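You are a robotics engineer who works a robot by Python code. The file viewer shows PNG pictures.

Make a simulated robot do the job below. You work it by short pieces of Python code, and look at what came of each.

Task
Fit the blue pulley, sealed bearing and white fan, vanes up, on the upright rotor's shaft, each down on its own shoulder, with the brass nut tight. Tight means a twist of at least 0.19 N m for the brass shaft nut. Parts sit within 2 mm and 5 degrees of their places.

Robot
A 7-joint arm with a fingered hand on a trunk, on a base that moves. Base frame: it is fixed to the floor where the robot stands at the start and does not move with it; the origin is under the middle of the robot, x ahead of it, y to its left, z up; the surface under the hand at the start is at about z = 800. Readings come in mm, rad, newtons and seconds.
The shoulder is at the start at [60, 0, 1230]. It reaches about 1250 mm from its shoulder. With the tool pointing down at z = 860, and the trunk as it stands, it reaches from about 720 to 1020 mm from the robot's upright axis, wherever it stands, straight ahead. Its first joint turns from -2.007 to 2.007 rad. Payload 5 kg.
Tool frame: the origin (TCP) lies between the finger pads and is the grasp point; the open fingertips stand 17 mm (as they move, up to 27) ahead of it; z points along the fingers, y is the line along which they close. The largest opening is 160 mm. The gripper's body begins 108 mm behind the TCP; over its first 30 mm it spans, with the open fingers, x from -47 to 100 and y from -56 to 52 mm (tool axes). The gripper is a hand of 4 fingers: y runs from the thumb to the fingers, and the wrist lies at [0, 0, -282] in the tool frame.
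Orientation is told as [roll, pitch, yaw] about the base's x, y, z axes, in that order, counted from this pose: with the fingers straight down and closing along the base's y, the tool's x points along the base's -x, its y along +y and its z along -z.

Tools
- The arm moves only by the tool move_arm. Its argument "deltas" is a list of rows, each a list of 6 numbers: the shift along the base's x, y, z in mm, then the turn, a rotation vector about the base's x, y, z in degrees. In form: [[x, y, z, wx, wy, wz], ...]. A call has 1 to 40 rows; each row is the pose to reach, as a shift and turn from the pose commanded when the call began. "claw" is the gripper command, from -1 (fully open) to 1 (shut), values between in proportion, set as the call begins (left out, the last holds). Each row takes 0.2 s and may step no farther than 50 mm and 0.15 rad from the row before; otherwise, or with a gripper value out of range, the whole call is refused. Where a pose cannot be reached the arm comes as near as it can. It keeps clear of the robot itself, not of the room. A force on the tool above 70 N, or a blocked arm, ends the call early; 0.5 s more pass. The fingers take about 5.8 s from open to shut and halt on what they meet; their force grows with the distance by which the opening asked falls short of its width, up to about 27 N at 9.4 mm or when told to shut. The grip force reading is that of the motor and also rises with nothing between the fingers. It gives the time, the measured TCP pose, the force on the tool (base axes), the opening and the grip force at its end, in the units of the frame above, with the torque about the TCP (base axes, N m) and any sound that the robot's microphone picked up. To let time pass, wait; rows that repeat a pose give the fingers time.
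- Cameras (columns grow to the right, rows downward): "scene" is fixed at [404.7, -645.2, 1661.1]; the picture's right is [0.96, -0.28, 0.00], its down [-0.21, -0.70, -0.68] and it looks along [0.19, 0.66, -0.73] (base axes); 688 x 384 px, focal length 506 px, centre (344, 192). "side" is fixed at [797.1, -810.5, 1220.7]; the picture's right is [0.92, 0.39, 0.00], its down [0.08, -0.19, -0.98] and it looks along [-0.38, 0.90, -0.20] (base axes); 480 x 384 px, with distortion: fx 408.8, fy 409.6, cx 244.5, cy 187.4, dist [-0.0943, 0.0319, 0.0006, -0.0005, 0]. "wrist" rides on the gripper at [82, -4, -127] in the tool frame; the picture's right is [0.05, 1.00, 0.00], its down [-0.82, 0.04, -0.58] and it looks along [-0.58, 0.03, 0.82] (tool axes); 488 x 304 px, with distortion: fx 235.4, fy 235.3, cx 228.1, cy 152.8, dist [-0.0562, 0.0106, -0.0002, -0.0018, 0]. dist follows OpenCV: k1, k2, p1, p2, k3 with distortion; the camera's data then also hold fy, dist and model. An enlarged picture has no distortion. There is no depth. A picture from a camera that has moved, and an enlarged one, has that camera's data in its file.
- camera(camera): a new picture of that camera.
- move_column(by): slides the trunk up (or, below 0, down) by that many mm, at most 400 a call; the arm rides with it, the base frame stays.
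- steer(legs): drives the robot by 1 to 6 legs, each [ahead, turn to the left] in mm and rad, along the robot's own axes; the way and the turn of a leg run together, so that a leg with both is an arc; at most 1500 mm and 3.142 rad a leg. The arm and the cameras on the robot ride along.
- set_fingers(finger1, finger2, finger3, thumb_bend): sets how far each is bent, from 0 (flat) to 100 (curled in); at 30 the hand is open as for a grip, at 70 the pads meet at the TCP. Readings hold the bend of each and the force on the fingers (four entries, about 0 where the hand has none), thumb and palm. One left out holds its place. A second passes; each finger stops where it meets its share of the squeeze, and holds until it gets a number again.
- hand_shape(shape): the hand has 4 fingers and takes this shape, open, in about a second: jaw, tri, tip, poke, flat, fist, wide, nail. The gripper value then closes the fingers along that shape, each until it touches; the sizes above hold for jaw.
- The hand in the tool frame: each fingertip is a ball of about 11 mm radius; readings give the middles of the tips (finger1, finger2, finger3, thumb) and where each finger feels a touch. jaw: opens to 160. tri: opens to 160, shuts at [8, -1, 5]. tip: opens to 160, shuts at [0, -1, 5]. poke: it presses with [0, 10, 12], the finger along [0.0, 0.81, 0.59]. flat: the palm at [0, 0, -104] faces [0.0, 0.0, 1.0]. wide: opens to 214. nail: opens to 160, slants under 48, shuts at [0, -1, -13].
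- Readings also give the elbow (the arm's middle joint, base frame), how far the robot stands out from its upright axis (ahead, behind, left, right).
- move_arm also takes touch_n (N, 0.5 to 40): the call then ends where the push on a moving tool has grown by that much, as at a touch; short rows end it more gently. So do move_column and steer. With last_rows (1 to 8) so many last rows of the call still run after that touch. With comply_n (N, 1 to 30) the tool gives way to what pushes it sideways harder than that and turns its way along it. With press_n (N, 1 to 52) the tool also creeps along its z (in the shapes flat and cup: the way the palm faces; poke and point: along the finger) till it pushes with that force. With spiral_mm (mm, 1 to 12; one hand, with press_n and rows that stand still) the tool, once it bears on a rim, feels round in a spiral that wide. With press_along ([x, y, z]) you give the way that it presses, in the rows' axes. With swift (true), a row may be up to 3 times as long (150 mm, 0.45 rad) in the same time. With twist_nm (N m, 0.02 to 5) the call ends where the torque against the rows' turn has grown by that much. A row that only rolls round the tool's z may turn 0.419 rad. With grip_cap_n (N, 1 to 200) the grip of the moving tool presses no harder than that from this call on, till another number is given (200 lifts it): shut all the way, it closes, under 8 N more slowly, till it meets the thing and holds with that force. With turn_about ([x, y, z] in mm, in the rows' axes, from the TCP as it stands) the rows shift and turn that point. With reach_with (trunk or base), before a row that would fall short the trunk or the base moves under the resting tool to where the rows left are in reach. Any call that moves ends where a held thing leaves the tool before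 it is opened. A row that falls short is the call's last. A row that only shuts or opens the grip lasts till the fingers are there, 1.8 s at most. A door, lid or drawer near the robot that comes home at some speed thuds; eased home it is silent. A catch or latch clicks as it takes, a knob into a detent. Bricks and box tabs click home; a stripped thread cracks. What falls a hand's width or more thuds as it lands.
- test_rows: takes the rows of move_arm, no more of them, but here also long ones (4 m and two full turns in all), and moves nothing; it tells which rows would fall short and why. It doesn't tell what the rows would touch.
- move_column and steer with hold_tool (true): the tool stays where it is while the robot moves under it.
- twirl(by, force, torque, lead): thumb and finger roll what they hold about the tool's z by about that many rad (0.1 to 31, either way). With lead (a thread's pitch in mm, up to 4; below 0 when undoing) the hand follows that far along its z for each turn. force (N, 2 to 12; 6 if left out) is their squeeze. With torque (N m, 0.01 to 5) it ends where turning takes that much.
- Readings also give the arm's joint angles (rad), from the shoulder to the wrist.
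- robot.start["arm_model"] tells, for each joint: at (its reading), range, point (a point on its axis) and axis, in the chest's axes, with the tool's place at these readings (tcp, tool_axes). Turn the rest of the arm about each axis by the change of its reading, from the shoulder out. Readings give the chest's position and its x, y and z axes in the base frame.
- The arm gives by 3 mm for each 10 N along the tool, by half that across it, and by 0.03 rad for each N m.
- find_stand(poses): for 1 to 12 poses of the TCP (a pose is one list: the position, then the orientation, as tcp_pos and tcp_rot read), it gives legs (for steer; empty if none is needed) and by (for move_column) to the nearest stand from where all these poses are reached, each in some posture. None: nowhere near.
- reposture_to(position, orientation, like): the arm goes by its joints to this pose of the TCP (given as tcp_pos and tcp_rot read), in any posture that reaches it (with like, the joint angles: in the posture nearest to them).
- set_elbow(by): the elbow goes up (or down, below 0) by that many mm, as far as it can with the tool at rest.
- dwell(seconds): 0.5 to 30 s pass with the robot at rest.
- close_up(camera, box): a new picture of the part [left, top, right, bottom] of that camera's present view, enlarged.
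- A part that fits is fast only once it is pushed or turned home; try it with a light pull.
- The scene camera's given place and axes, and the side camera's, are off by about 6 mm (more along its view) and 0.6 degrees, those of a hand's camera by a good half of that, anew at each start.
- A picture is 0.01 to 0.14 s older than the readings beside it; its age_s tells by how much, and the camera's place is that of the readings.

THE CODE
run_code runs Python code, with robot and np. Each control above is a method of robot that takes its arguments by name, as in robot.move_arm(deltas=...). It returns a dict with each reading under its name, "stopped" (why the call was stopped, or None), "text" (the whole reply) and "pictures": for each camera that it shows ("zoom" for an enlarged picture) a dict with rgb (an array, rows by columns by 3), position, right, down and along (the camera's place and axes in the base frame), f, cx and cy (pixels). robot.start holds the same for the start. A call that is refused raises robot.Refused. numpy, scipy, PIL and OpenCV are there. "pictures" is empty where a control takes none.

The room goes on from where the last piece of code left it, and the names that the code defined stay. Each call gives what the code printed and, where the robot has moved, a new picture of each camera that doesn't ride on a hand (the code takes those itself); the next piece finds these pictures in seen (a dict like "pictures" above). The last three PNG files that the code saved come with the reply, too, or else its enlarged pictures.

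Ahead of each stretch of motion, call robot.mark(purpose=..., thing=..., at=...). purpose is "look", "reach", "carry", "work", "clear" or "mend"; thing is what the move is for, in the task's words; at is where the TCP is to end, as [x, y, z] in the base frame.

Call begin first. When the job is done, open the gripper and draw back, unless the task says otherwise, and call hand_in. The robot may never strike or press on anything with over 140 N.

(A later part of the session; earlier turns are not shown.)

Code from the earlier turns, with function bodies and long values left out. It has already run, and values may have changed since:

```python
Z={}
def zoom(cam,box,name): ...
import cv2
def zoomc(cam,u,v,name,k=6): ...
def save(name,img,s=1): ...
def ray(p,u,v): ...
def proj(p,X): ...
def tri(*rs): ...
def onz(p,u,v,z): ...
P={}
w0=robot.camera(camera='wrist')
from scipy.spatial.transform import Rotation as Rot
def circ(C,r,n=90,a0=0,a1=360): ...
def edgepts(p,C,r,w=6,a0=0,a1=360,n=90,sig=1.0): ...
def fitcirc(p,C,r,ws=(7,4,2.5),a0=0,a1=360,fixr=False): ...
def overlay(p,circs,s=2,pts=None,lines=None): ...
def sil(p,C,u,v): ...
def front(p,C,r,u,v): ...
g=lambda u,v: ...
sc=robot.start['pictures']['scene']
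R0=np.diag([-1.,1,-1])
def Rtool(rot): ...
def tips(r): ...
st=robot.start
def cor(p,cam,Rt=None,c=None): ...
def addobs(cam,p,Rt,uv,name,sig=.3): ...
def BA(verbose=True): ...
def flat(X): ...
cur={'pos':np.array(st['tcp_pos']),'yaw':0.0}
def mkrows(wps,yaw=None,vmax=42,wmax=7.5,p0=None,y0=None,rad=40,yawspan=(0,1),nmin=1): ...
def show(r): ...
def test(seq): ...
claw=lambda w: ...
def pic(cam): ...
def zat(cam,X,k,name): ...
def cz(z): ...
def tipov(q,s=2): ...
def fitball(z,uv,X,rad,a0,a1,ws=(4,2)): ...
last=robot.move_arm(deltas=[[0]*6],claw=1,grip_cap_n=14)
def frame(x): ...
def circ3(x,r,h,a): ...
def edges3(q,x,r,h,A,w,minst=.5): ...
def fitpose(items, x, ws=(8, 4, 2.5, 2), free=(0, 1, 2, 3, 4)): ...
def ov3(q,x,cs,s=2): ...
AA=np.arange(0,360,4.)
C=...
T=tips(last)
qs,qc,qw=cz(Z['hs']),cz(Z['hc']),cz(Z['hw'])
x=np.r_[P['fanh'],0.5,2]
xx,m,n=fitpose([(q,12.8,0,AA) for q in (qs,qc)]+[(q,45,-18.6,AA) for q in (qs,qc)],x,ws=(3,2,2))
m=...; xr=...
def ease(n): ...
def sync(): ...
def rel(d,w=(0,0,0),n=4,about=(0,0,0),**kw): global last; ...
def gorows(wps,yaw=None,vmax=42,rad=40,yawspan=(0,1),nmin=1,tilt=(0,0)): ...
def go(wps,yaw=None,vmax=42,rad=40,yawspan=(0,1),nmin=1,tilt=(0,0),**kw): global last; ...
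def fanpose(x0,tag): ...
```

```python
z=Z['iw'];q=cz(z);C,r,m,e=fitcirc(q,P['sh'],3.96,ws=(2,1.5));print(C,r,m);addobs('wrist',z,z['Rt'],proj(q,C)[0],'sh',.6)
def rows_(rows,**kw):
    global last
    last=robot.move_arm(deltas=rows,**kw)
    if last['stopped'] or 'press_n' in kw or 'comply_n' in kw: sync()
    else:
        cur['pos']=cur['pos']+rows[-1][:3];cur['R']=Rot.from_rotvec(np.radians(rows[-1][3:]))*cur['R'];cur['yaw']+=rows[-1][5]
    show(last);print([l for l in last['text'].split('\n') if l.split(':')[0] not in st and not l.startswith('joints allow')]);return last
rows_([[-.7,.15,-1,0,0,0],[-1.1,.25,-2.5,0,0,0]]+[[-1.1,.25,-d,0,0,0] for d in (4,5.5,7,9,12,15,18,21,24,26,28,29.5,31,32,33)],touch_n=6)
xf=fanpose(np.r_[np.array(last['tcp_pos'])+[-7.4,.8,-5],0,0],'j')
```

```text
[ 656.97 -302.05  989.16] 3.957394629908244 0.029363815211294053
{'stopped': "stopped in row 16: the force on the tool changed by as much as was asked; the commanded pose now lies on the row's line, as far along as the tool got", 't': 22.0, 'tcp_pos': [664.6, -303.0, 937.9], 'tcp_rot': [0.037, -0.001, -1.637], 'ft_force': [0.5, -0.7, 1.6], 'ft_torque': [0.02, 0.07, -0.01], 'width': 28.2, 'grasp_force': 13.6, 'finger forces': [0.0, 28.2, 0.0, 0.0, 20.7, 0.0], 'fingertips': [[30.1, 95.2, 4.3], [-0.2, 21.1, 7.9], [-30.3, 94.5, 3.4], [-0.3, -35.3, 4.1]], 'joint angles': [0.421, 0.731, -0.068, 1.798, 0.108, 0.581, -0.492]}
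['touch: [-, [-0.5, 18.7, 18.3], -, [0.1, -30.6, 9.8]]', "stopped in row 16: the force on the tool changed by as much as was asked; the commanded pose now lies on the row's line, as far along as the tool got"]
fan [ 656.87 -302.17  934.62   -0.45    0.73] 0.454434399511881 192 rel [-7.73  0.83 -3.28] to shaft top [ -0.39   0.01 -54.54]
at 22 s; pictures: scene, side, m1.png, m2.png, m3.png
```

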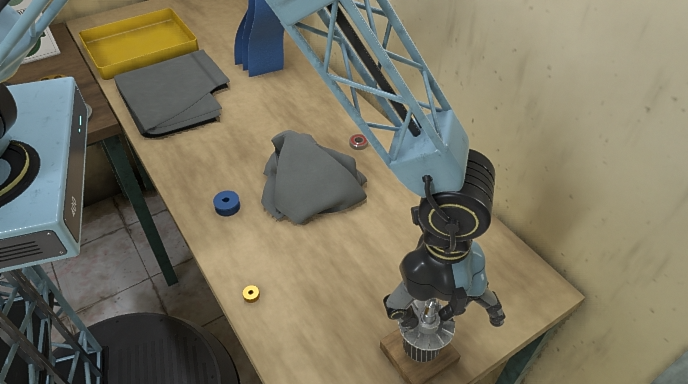

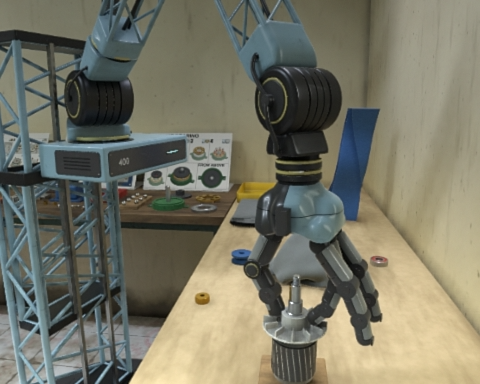

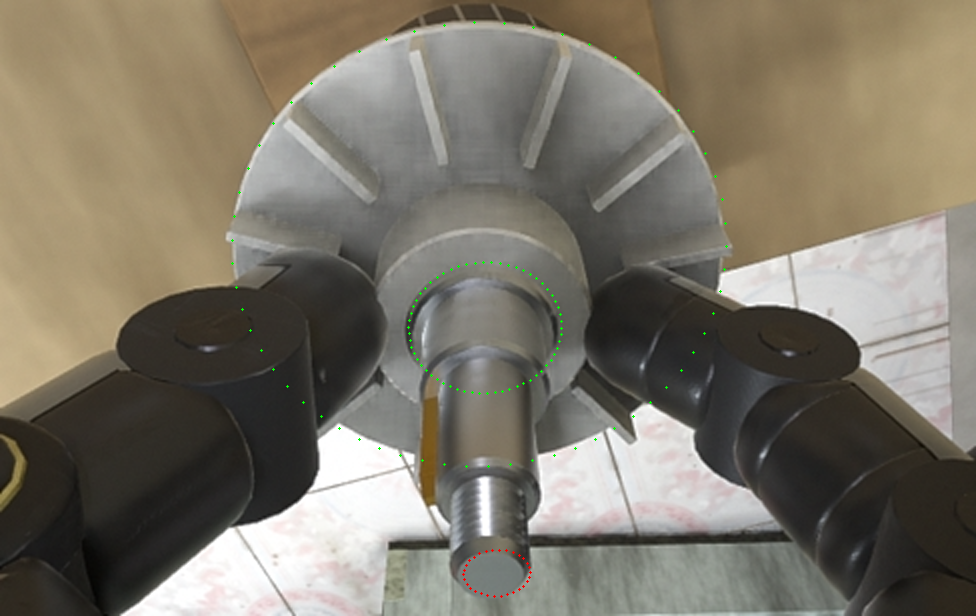

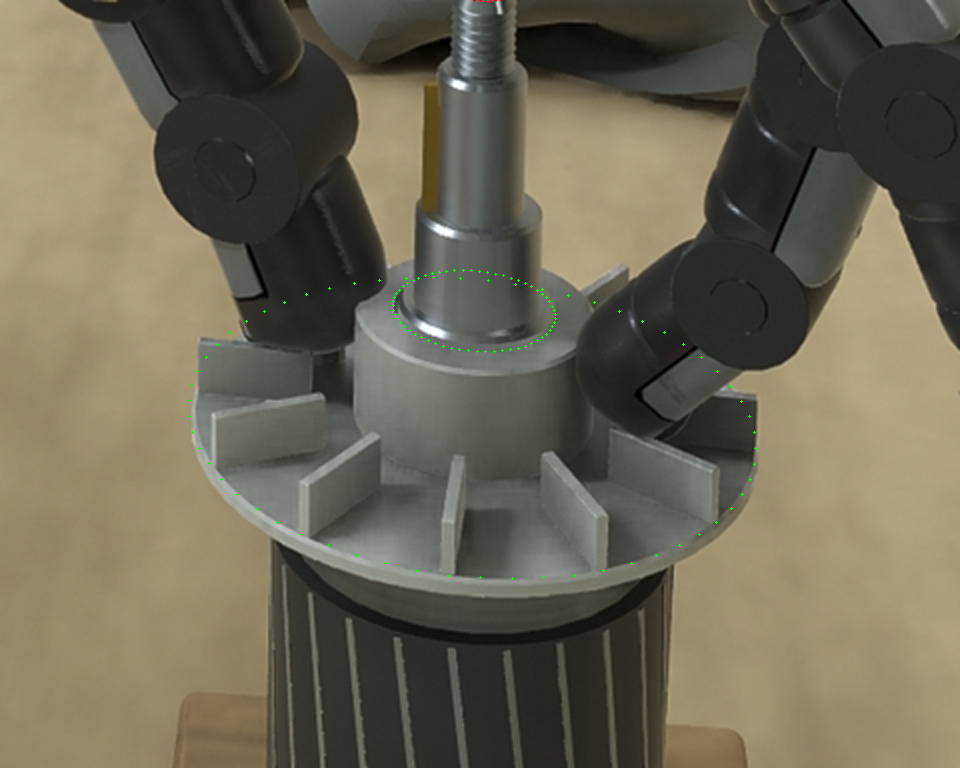

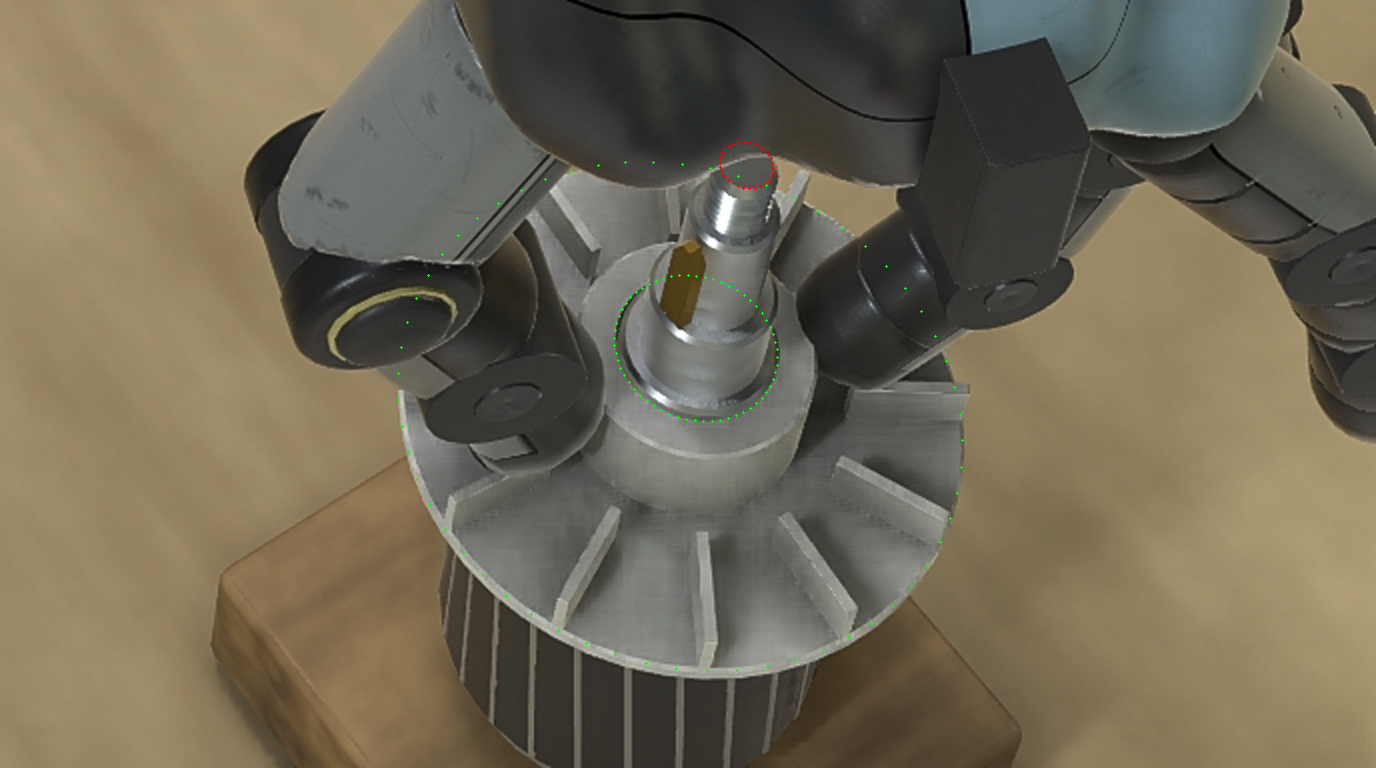

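```python
p=cor(Z['s_sh'],'side');C=P['sh']
g=lambda u,v:(u/1.5-688,v/1.5)
print('r',[ (float(sil(p,C,*g(a,v))[0]),float(sil(p,C,*g(b,v))[0])) for a,b,v in [(1367,1433,70),(1353,1443,160),(1331,1458,300),(1312,1471,430),(1287,1490,510),(1206,1571,540)]])
print('z',[float(front(p,C,r,*g(u,v))) for r,u,v in [(5.1,1400,55),(6.1,1399,124),(7.05,1399,134),(7.05,1396,268),(9.2,1396,275),(10,1396,284),(10,1393,372),(11.8,1393,378),(12.6,1393,387),(12.6,1390,527),(16.2,1390,542)]])
cs=[(7.05,-12.6),(10,-37),(12.6,-53.5),(16.2,-78.3)]
save('m1',overlay(p,[(C+[0,0,h],r) for r,h in cs],3))
save('m2',overlay(cor(Z['c_sh'],'scene'),[(C+[0,0,h],r) for r,h in cs],2))
p=cor(Z['s_fan'],'side');C=P['fan'];print('fan',[front(p,C,45,246,v-384) for v in (640,671,677,683)])
q=cz(zat('side',P['sh']+[0,0,-65],6,'t'));save('m3',overlay(q,[(P['sh']+[0,0,h],r) for r,h in [(19.2,-54.8),(45,-75)]],3))
```

```text
r [(5.07, 5.06), (6.91, 6.98), (9.87, 9.91), (12.43, 12.52), (16.15, 15.87), (28.98, 28.64)]
z [-1.6, -12.5, -13.7, -36.03, -36.09, -37.17, -52.0, -52.01, -53.08, -76.91, -77.29]
fan [np.float64(-9.28), np.float64(-17.91), np.float64(-19.58), np.float64(-21.26)]
at 22 s; pictures: m1.png, m2.png, m3.png
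```

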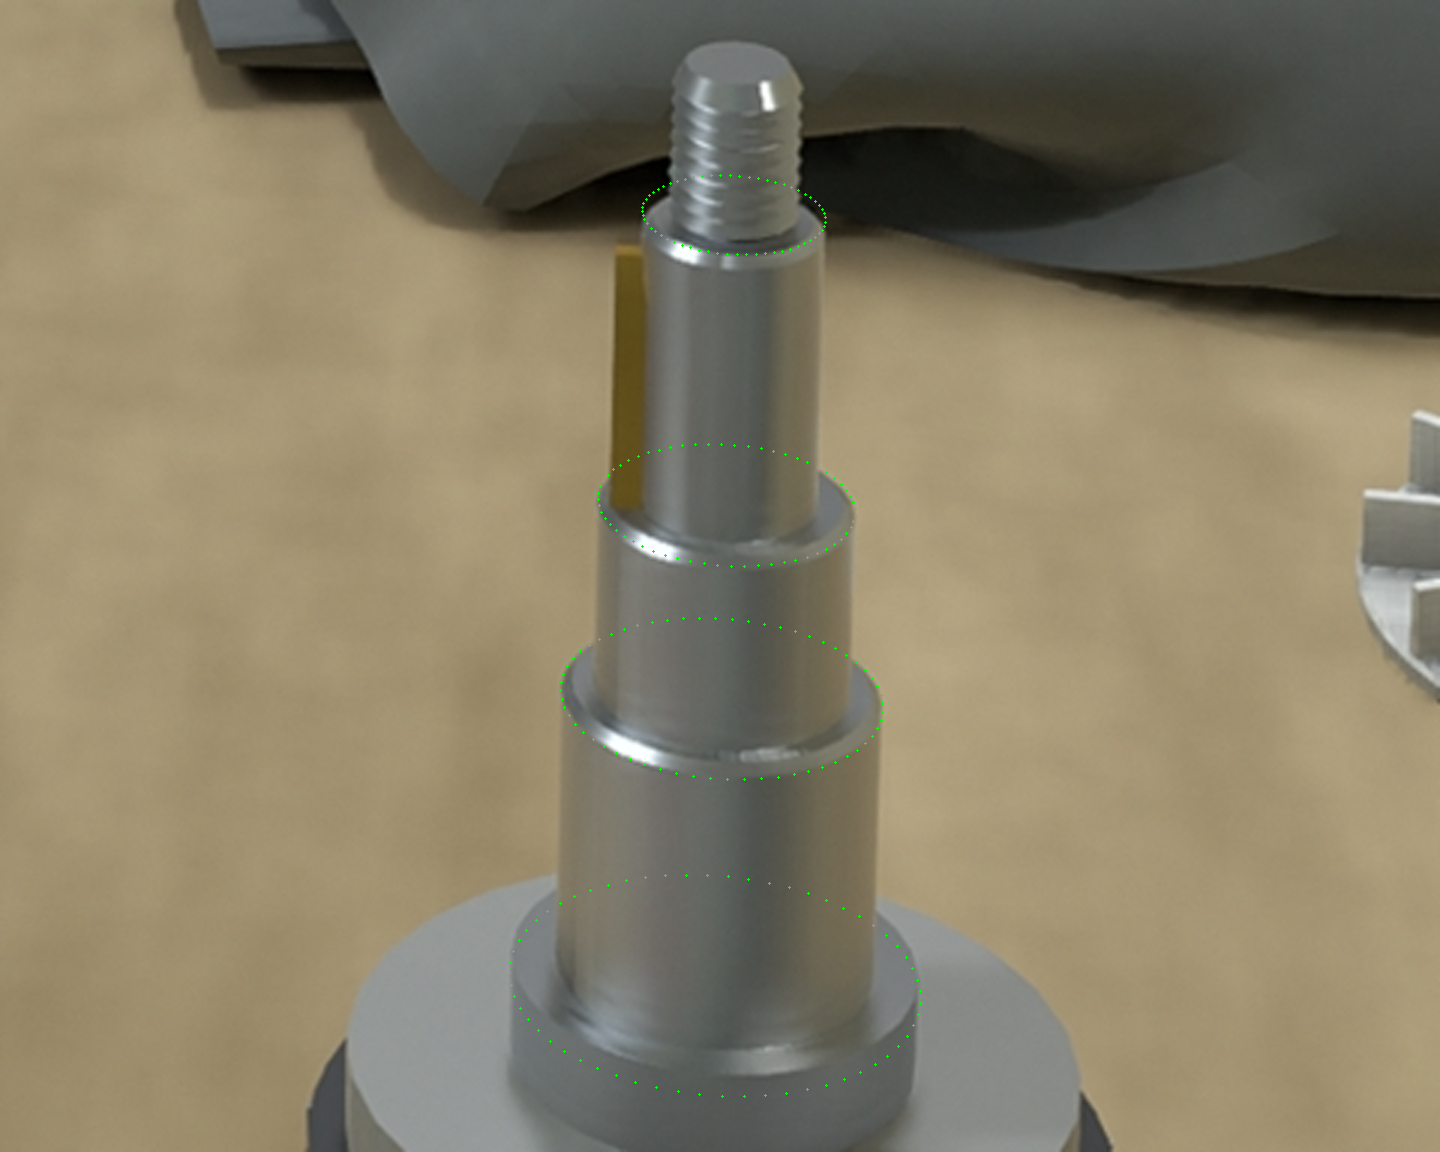

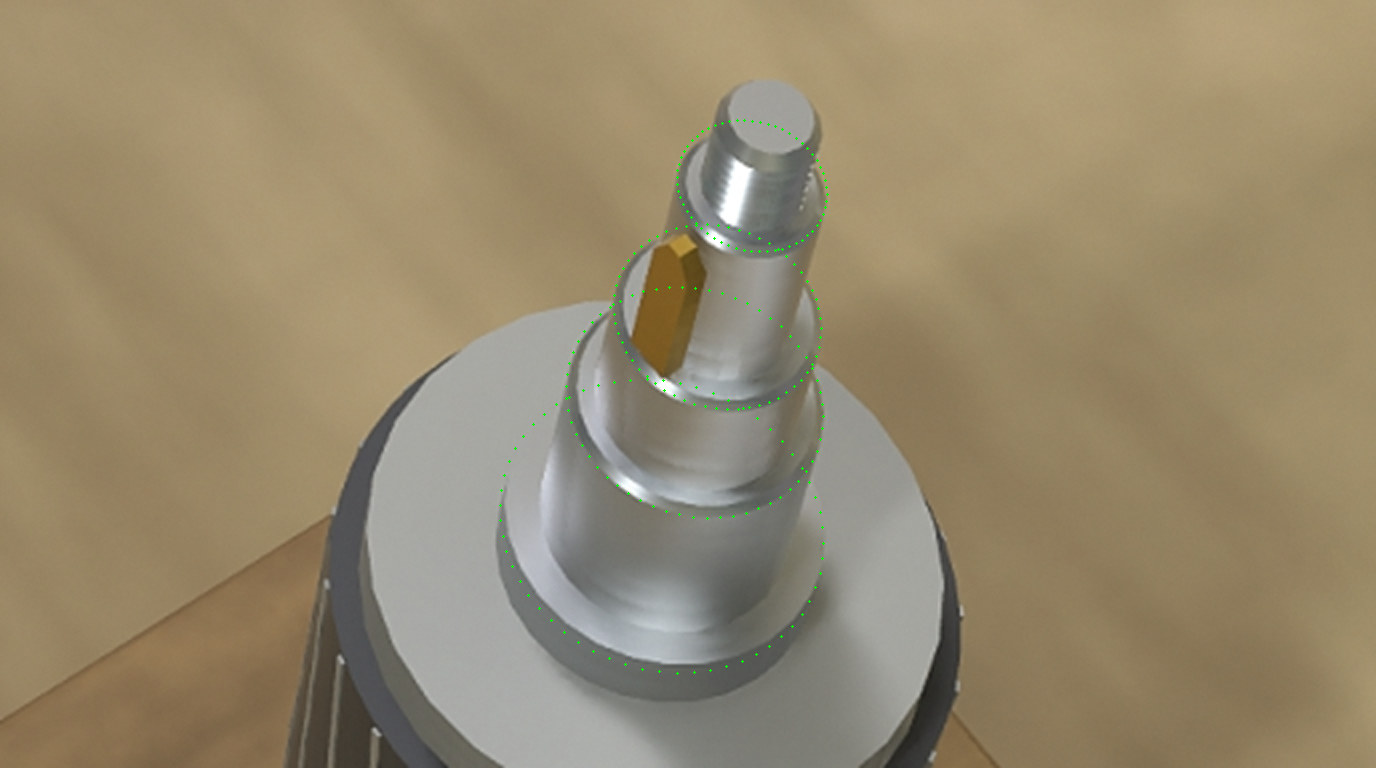

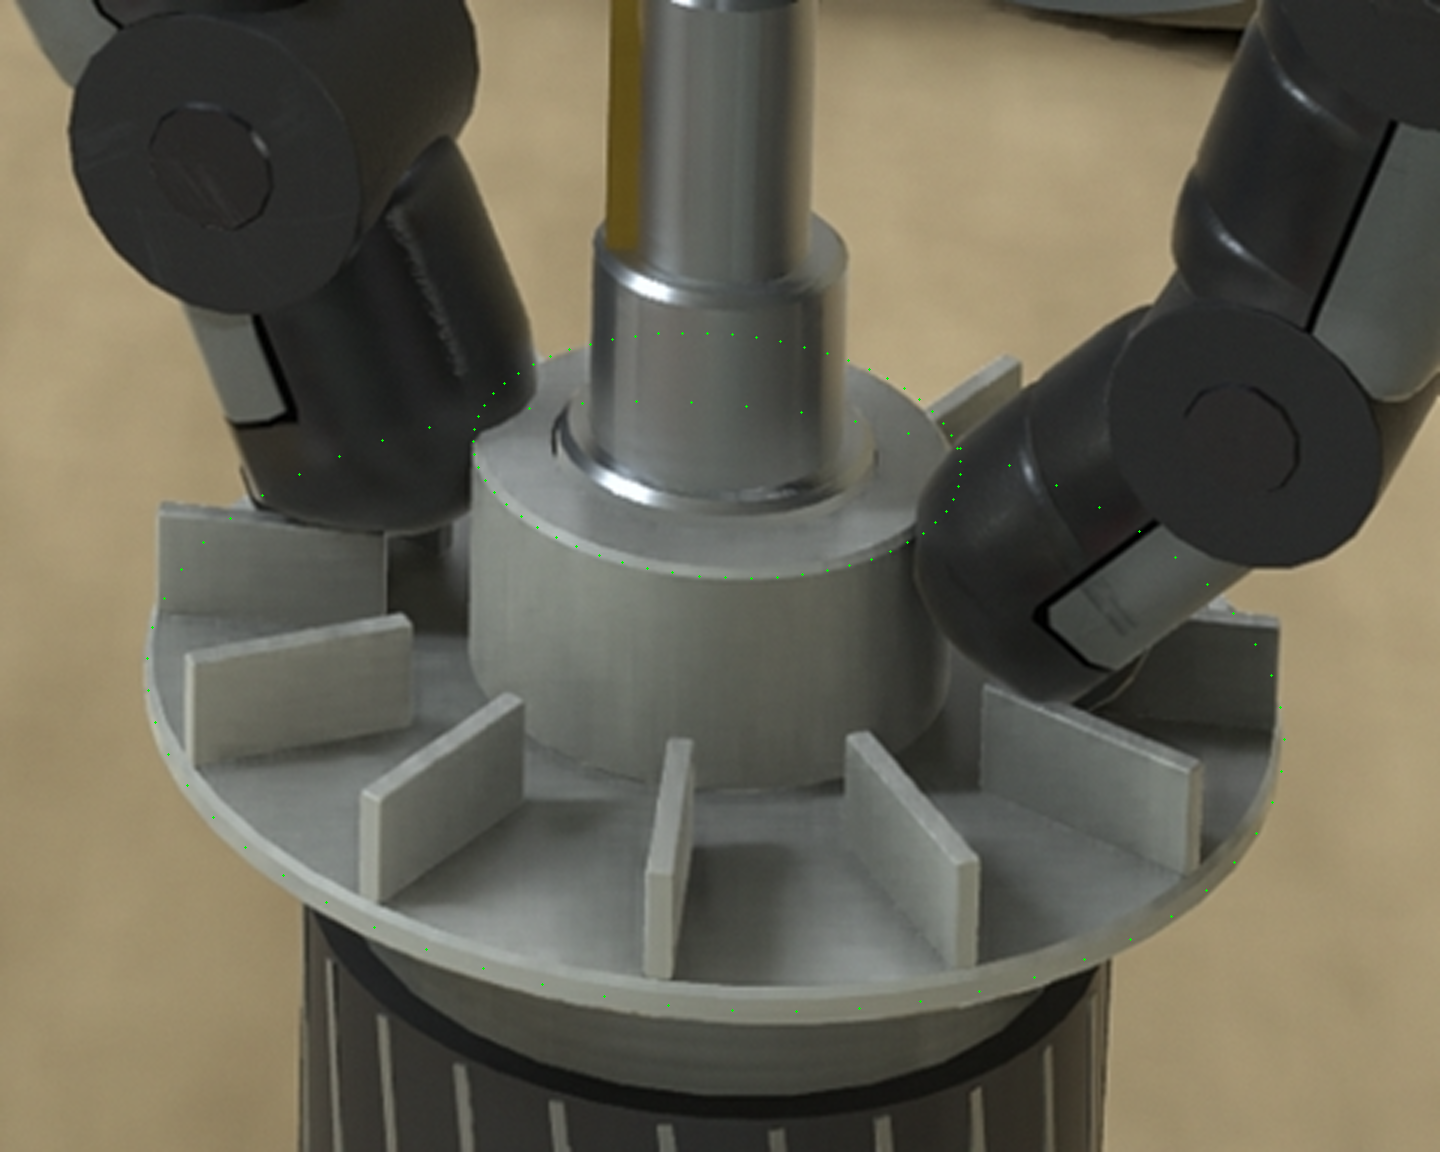

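```python
robot.mark(purpose='work',thing='white fan',at=[664.6,-303,936])
rows_([[0]*6]*4,press_n=10)
robot.mark(purpose='clear',thing='white fan',at=[662,-303,1030])
q=cor(sc,'scene')
print('back edge',[onz(q,u/2,v/2,800.5) for u,v in [(580,62),(800,262),(1168,597)]])
q=cor(w0['pictures']['wrist'],'wrist',Rtool(st['tcp_rot']))
print('back edge w',[onz(q,u/2,v/2,800.5) for u,v in [(240,366),(420,331),(610,295)]])
print('cloth w',[onz(q,u/2,v/2,805)[:2] for u,v in [(240,258),(248,238),(297,231),(320,212),(358,195),(350,155)]])
q=cz(zat('side',P['sh']+[0,0,-65],6,'t'));save('m3',overlay(q,[(P['sh']+[0,0,h],r) for r,h in [(19.2,-54.8),(45,-76)]],2))
```

```text
{'stopped': None, 't': 23.0, 'tcp_pos': [664.9, -303.0, 937.7], 'tcp_rot': [0.037, -0.001, -1.637], 'ft_force': [-0.3, -0.2, 10.0], 'ft_torque': [0.0, 0.12, -0.02], 'width': 28.5, 'grasp_force': 14.4, 'finger forces': [0.0, 29.5, 0.0, 0.1, 23.3, 0.0], 'fingertips': [[30.1, 93.4, 5.4], [-0.2, 21.1, 7.9], [-30.3, 94.5, 3.4], [-0.3, -35.3, 4.1]], 'joint angles': [0.419, 0.733, -0.068, 1.796, 0.108, 0.581, -0.492]}
['mean force: [-0.48, 0.37, 7.8]', 'touch: [-, [-0.2, 17.7, 18.4], -, [0.5, -31.2, 10.2]]']
back edge [array([686.37, 843.98, 800.5 ]), array([848.32, 276.96, 800.5 ]), array([1009.14, -287.58,  800.5 ])]
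back edge w [array([899.44, 113.29, 800.5 ]), array([813.53, 395.78, 800.5 ]), array([735.71, 659.6 , 800.5 ])]
cloth w [array([700.41, 157.95]), array([670.21, 174.65]), array([657.3 , 239.58]), array([629.88, 271.81]), array([605.5 , 320.25]), array([557.21, 314.24])]
at 23 s; pictures: scene, side, m3.png
```

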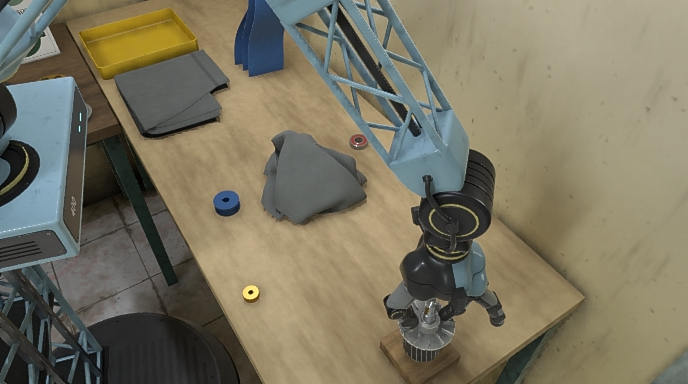

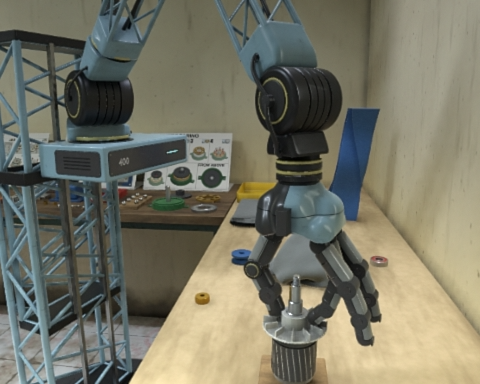

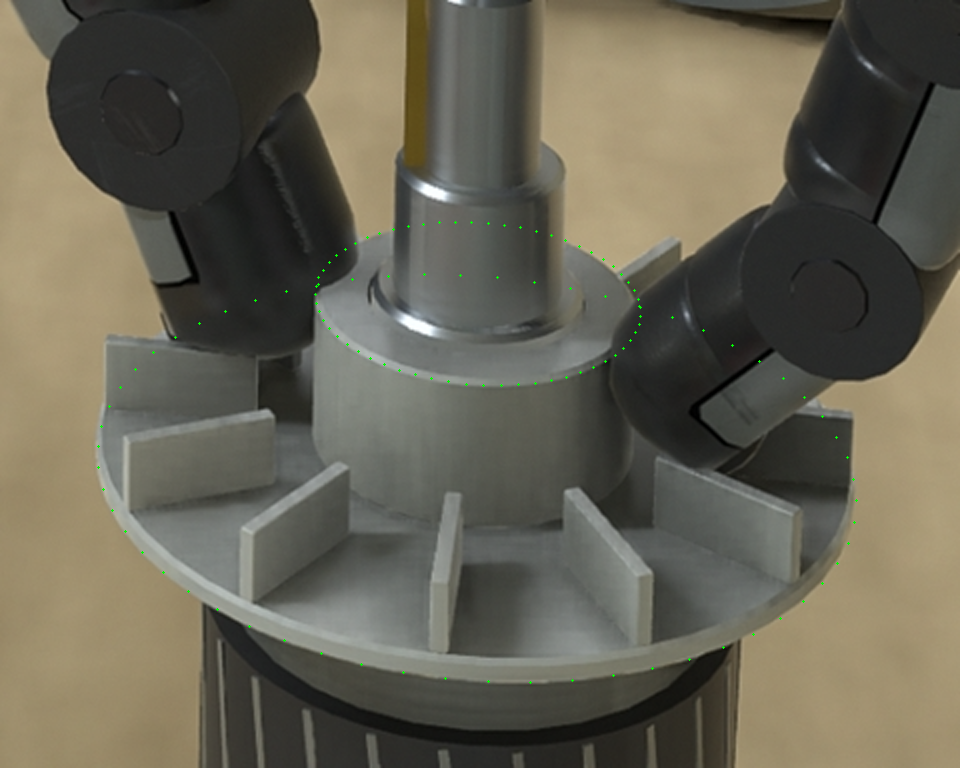

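```python
robot.mark(purpose='clear',thing='white fan',at=[660,-302,1035])
rows_([[0,0,.7,0,0,0],[0,0,1.4,0,0,0],[-.5,0,2,0,0,0],[-1,0,2.5,0,0,0],[-2,0,3,0,0,0],[-3,0,3.5,0,0,0]],claw=claw(62))
assert last['width']>50
robot.mark(purpose='reach',thing='sealed bearing',at=[729.5,259,817])
go([[659,-302,1050],[725,200,990],[729.5,259,880]],yaw=5,rad=45,yawspan=(.15,.78))
z=zat('wrist',P['brg'],2.6,'w2_brg');q=cz(z)
C,r,m,e=fitcirc(q,P['brg'],19.8,ws=(6,3,2));print(C,r,m,P['brg'])
save('m1',overlay(q,[(C,r)],2))
save('w',pic('wrist')['rgb'],2)
```

```text
{'stopped': None, 't': 27.6, 'tcp_pos': [661.9, -303.0, 938.3], 'tcp_rot': [0.037, -0.001, -1.638], 'ft_force': [-0.1, -0.6, -0.3], 'ft_torque': [-0.02, -0.03, 0.0], 'width': 64.9, 'grasp_force': 0.0, 'finger forces': [0.0, 0.0, 0.1, 0.1, 0.1, 0.1], 'fingertips': [[30.6, 121.2, -13.4], [0.3, 41.3, 6.8], [-29.9, 123.4, -14.4], [0.0, -46.0, 4.2]], 'joint angles': [0.424, 0.73, -0.066, 1.806, 0.108, 0.574, -0.496]}
[]
{'stopped': None, 't': 32.7, 'tcp_pos': [726.4, 258.8, 877.4], 'tcp_rot': [-0.001, -0.002, 0.083], 'ft_force': [0.0, -0.8, 0.2], 'ft_torque': [-0.02, -0.01, -0.02], 'width': 62.1, 'grasp_force': 0.0, 'finger forces': [0.0, 0.0, 0.0, 0.0, 0.1, 0.0], 'fingertips': [[30.6, 121.2, -13.4], [0.3, 41.3, 6.8], [-29.9, 123.4, -14.4], [-0.2, -44.5, 3.6]], 'joint angles': [-0.173, 0.911, 0.283, 1.642, -0.38, 0.642, -0.993]}
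[729.27 259.01 814.59] 19.71561994821283 0.008115420920363547 [729.5  258.47 814.59]
at 33 s; pictures: scene, side, m1.png, w.png
```

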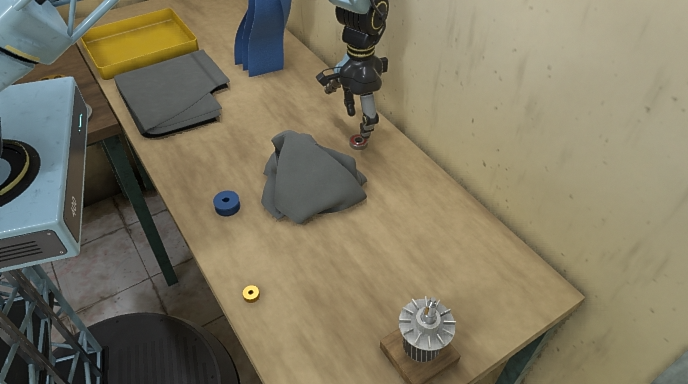

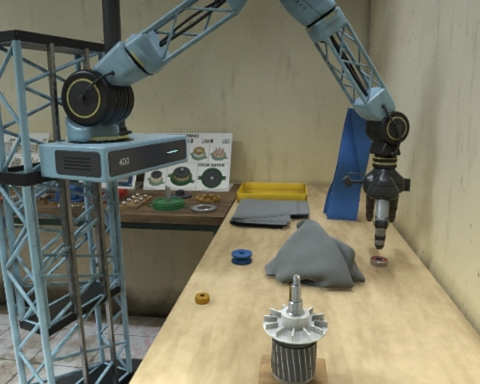

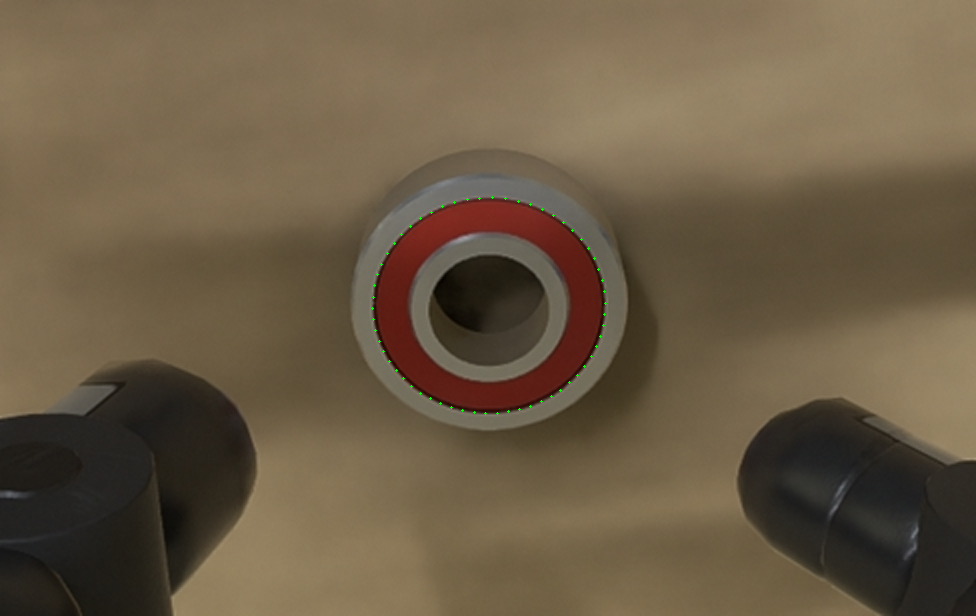

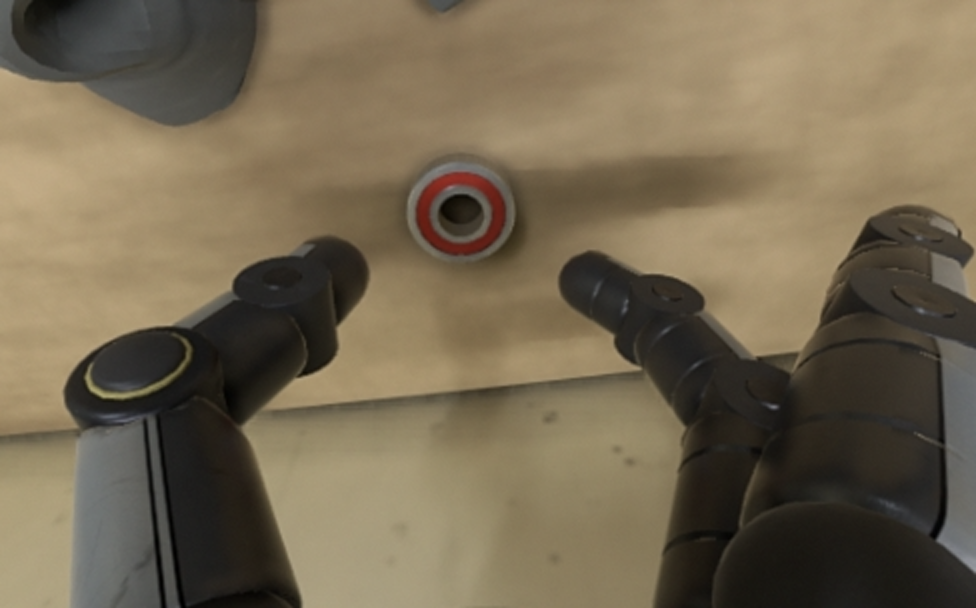

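```python
addobs('wrist',z,z['Rt'],proj(q,C)[0],'brg',.6)
sync()
go([[728.6,259.6,832]],vmax=14,claw=claw(58))
e=np.array([729.3,259.6,817.0])-last['tcp_pos'];print(e)
rows_([list(e*u)+[0,0,0] for u in(.3,.55,.72,.85,.94,1)],touch_n=2.5)
T=np.array(last['tcp_pos'])
z=zat('side',T+[0,0,-5],7,'t1');save('m1',tipov(cz(z)))
z=zat('wrist',T+[0,0,-5],2,'t2');save('m2',tipov(cz(z)))
```

```text
{'stopped': None, 't': 34.1, 'tcp_pos': [730.7, 260.1, 831.1], 'tcp_rot': [0.0, -0.004, 0.081], 'ft_force': [0.4, -0.1, 0.1], 'ft_torque': [0.01, 0.01, -0.01], 'width': 57.3, 'grasp_force': 0.0, 'finger forces': [0.0, 0.0, 0.0, 0.0, 0.0, 0.0], 'fingertips': [[29.7, 124.8, -14.5], [0.5, 38.4, 7.0], [-29.1, 125.5, -14.6], [0.1, -41.4, 3.7]], 'joint angles': [-0.187, 0.984, 0.262, 1.611, -0.396, 0.597, -0.984]}
[ -1.4  -0.5 -14.1]
{'stopped': "stopped in row 6: the force on the tool changed by as much as was asked; the commanded pose now lies on the row's line, as far along as the tool got", 't': 36.0, 'tcp_pos': [728.9, 261.0, 818.7], 'tcp_rot': [0.0, -0.004, 0.081], 'ft_force': [0.3, 0.2, -0.1], 'ft_torque': [0.02, 0.03, 0.06], 'width': 57.5, 'grasp_force': 0.1, 'finger forces': [0.1, 0.7, 0.0, 0.1, 0.0, 0.0], 'fingertips': [[29.7, 124.8, -14.5], [-0.1, 38.9, 5.6], [-29.1, 125.5, -14.6], [0.1, -41.4, 3.7]], 'joint angles': [-0.19, 1.002, 0.257, 1.609, -0.401, 0.579, -0.981]}
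['touch: [-, [3.0, 38.7, 19.1], -, -]', "stopped in row 6: the force on the tool changed by as much as was asked; the commanded pose now lies on the row's line, as far along as the tool got"]
[[338.27  71.7 ]
 [475.87 312.66]
 [625.82  96.41]
 [473.98 452.5 ]]
[[1416.94  244.2 ]
 [ 713.27  318.94]
 [1201.6   546.51]
 [ 235.87  302.01]]
at 36 s; pictures: scene, side, m1.png, m2.png
```

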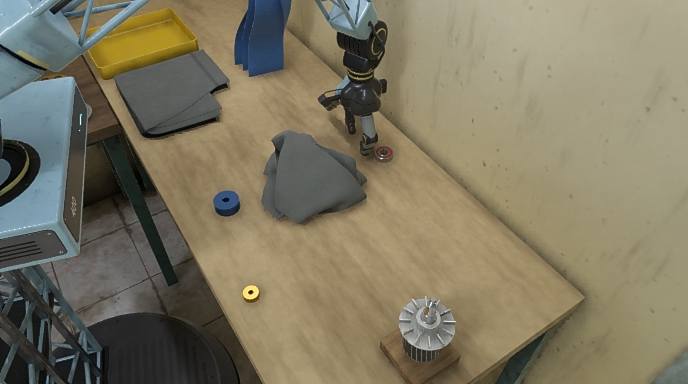

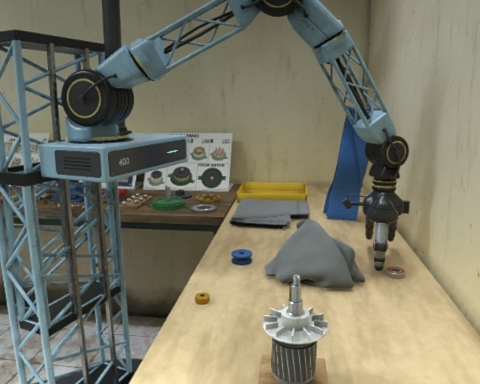

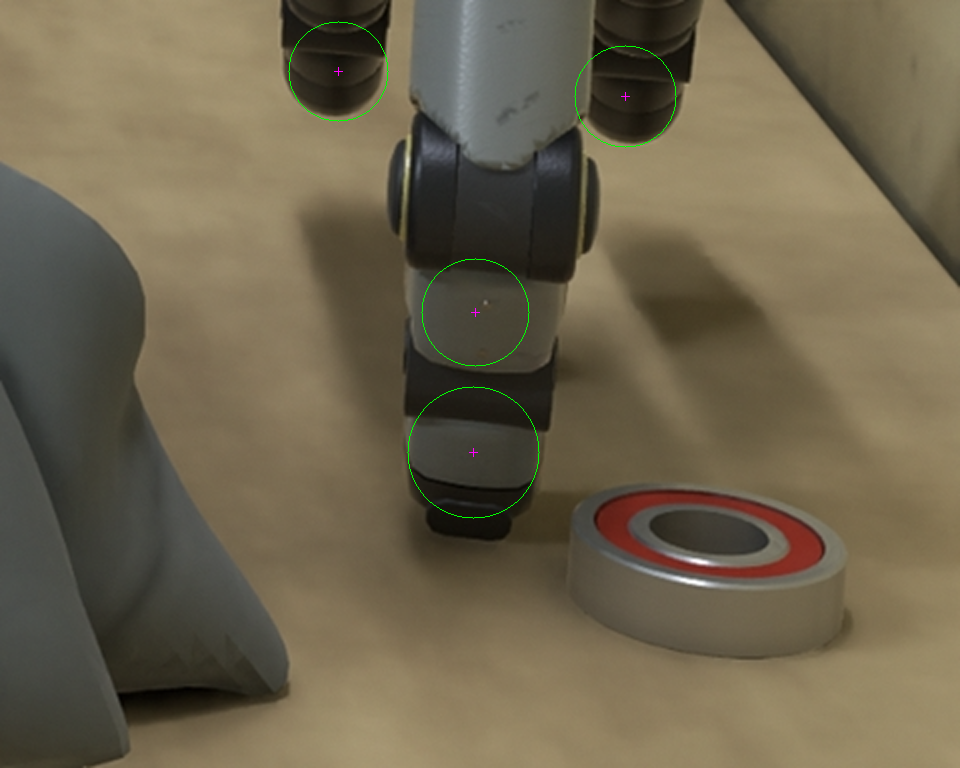

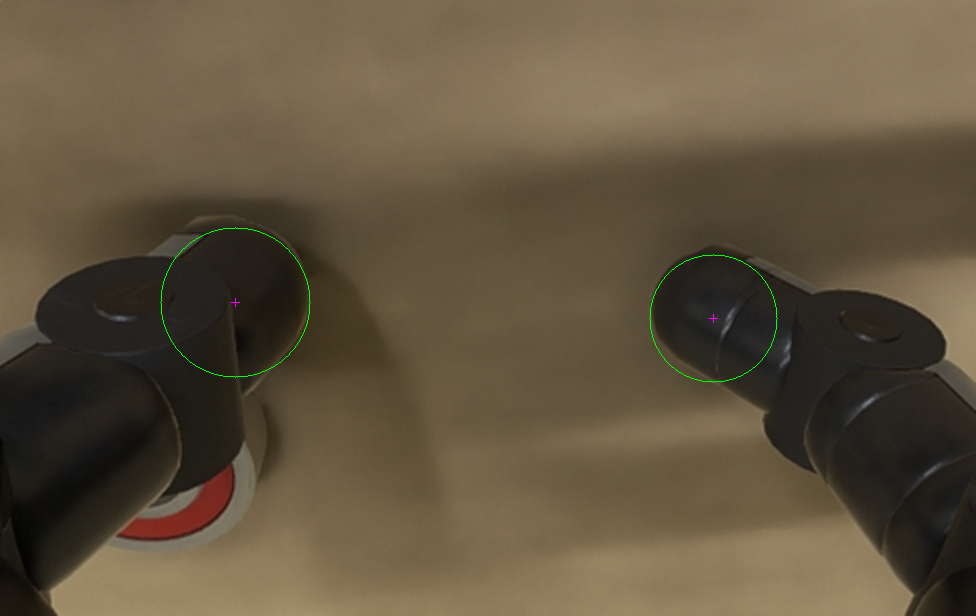

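```python
q=cz(Z['t1']);C0=onz(q,709/2,533/2,814.5);print(C0)
zs=zat('side',C0,8,'s3_brg');zc=zat('scene',C0,8,'c3_brg')
out=[]
for z in(zs,zc):
    q=cz(z);C,r,m,e=fitcirc(q,C0,19.7,ws=(6,3,2));print(C,r,m);out.append(overlay(q,[(C,r)],1))
save('m1',np.hstack(out))
xb,m,n=fitpose([(cz(zs),19.7,0,AA),(cz(zc),19.7,0,AA)],np.r_[C,0,0],ws=(3,2));print(xb,m)
for k,r0 in(('pul',28),('nut',15),('sh',3.96)):
    q=cz(zat('scene',P[k],8,'t'));print(k,fitcirc(q,P[k],r0,ws=(3,2))[:3],P[k])
```

```text
[774.61 198.25 814.5 ]
[774.57 198.18 814.5 ] 19.7056210652463 0.06124981706474841
[774.76 198.53 814.5 ] 19.71580345284895 0.027562758843732382
[774.74 198.42 814.49  -0.03   0.04] 0.19165701019021136
pul (array([384.75, 140.76, 825.08]), np.float64(27.95530288689663), np.float64(0.013673659032860996)) [384.73 140.64 825.08]
nut (array([396.19, -99.63, 814.8 ]), np.float64(15.010298209336888), np.float64(0.02140280787010429)) [396.21 -99.66 814.8 ]
sh (array([ 657.27, -302.16,  989.16]), np.float64(3.9728454751017885), np.float64(0.022610854998830643)) [ 657.25 -302.18  989.16]
at 36 s; pictures: m1.png
```

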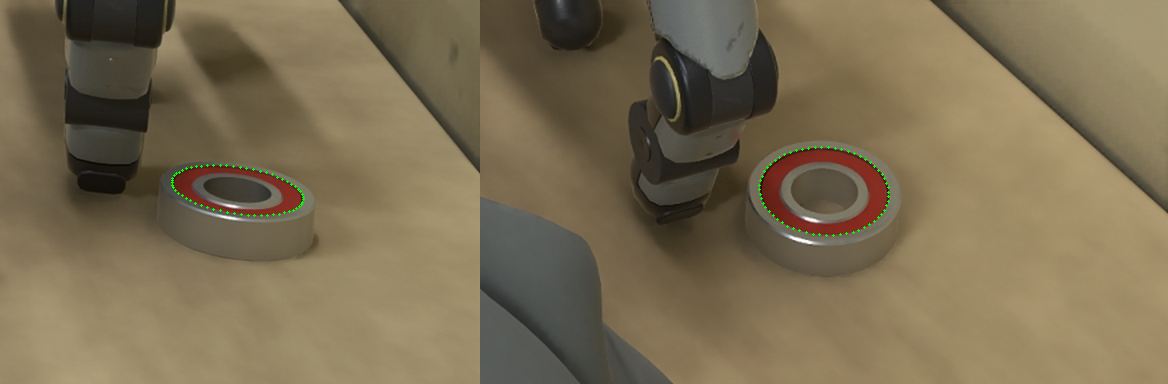

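```python
B=xb[:3].copy()
robot.mark(purpose='mend',thing='sealed bearing',at=[774.6,199.2,818.5])
go([[729,261,852],[774,199.2,852],[774,199.2,836]],yaw=9,vmax=22,rad=16)
def brgcheck():
    z=zat('wrist',B,2.2,'t2');q=cz(z);C,r,m,e=fitcirc(q,B,19.7,ws=(6,3,2));save('m2',overlay(q,[(C,r)],2,pts=tips(last)))
    loc=Rtool(last['tcp_rot']).T@(C-last['tcp_pos']);print('brg',C,r,m,'tool',loc);return C,r,m
C,r,m=brgcheck()
assert np.linalg.norm(C-B)<3 and m<.08
e=np.r_[C[:2]+[-.15,.9],818.2]-last['tcp_pos'];print(e)
rows_([list(e*u)+[0,0,0] for u in(.27,.52,.72,.85,.94,1)],touch_n=2.5)
C,r,m=brgcheck()
```

```text
{'stopped': None, 't': 38.0, 'tcp_pos': [775.2, 198.4, 835.9], 'tcp_rot': [0.001, 0.001, 0.162], 'ft_force': [0.1, 0.3, -0.2], 'ft_torque': [-0.01, -0.01, 0.04], 'width': 57.5, 'grasp_force': 0.0, 'finger forces': [0.0, 0.0, 0.1, 0.0, 0.0, 0.0], 'fingertips': [[29.7, 124.8, -14.5], [-0.1, 38.9, 5.6], [-29.1, 125.5, -14.6], [0.1, -41.4, 3.7]], 'joint angles': [-0.068, 1.012, 0.3, 1.541, -0.424, 0.654, -1.159]}
brg [773.29 198.34 814.49] 19.692767694260816 0.0032672355690248622 tool [ 1.87  0.23 21.41]
[ -2.06   0.84 -17.7 ]
{'stopped': None, 't': 39.7, 'tcp_pos': [772.1, 198.7, 819.5], 'tcp_rot': [0.0, 0.001, 0.162], 'ft_force': [0.9, -0.4, 0.0], 'ft_torque': [0.02, 0.01, 0.0], 'width': 57.5, 'grasp_force': 0.2, 'finger forces': [0.0, 0.1, 0.0, 0.1, 0.0, 0.0], 'fingertips': [[29.7, 124.8, -14.5], [-0.1, 38.9, 5.6], [-29.1, 125.5, -14.6], [0.1, -41.4, 3.7]], 'joint angles': [-0.075, 1.035, 0.291, 1.539, -0.431, 0.632, -1.15]}
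[]
brg [775.13 198.35 814.49] 19.735837622109653 0.0058988313972232476 tool [-2.93 -0.83  5.01]
at 40 s; pictures: scene, side, m2.png
```

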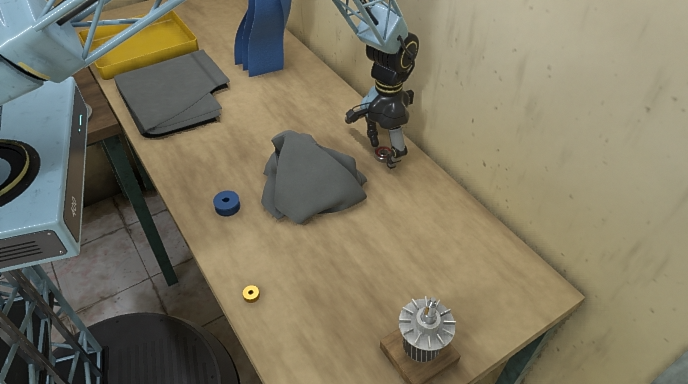

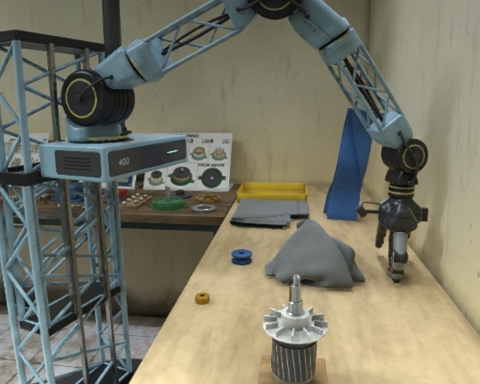

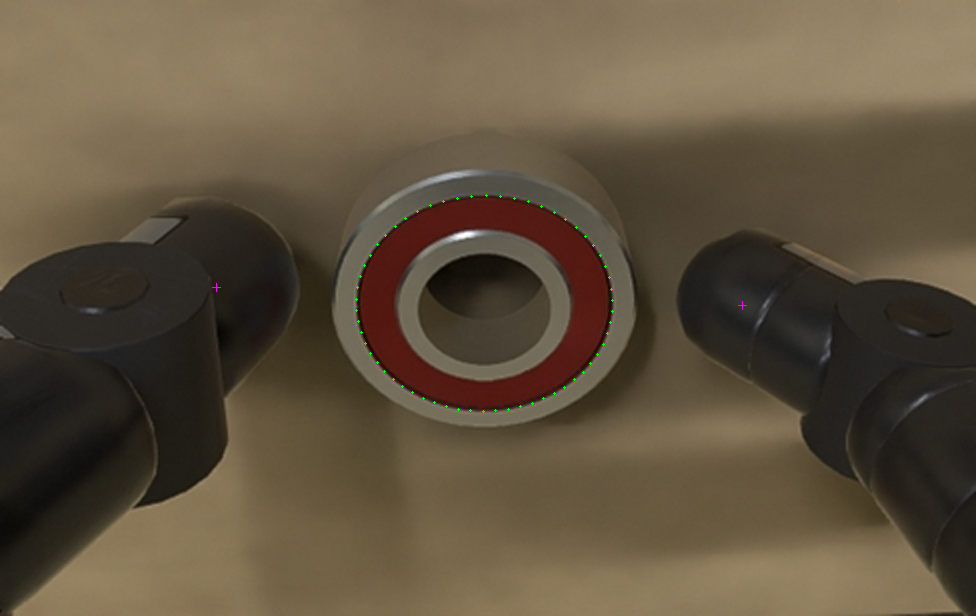

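```python
pw=st['pictures']['wrist'];Rt0=Rtool(st['tcp_rot'])
Mc=Rt0.T@np.c_[pw['right'],pw['down'],pw['along']];tc=Rt0.T@(pw['position']-st['tcp_pos'])
def now():
    p=pic('wrist');Rt=Rot.from_matrix(np.c_[p['right'],p['down'],p['along']]@Mc.T).as_matrix()
    last['tcp_pos']=list(np.round(p['position']-Rt@tc,2));last['tcp_rot']=list(np.round(Rot.from_matrix(Rt@R0).as_euler('xyz'),4))
    print('now',np.array(last['tcp_pos']),np.degrees(last['tcp_rot']));return np.array(last['tcp_pos'])
now();C,r,m=brgcheck()
T=np.array(last['tcp_pos'])
z=zat('side',T+[0,0,-5],8,'t1');save('m1',tipov(cz(z)))
```

```text
now [772.3  199.19 819.2 ] [ 0.07 -0.06  9.35]
brg [775.13 198.35 814.49] 19.73558861526035 0.004819233285955349 tool [-2.65 -1.29  4.71]
[[224.37 -11.08]
 [447.33 291.48]
 [571.09  12.55]
 [507.81 479.64]]
at 40 s; pictures: m2.png, m1.png
```

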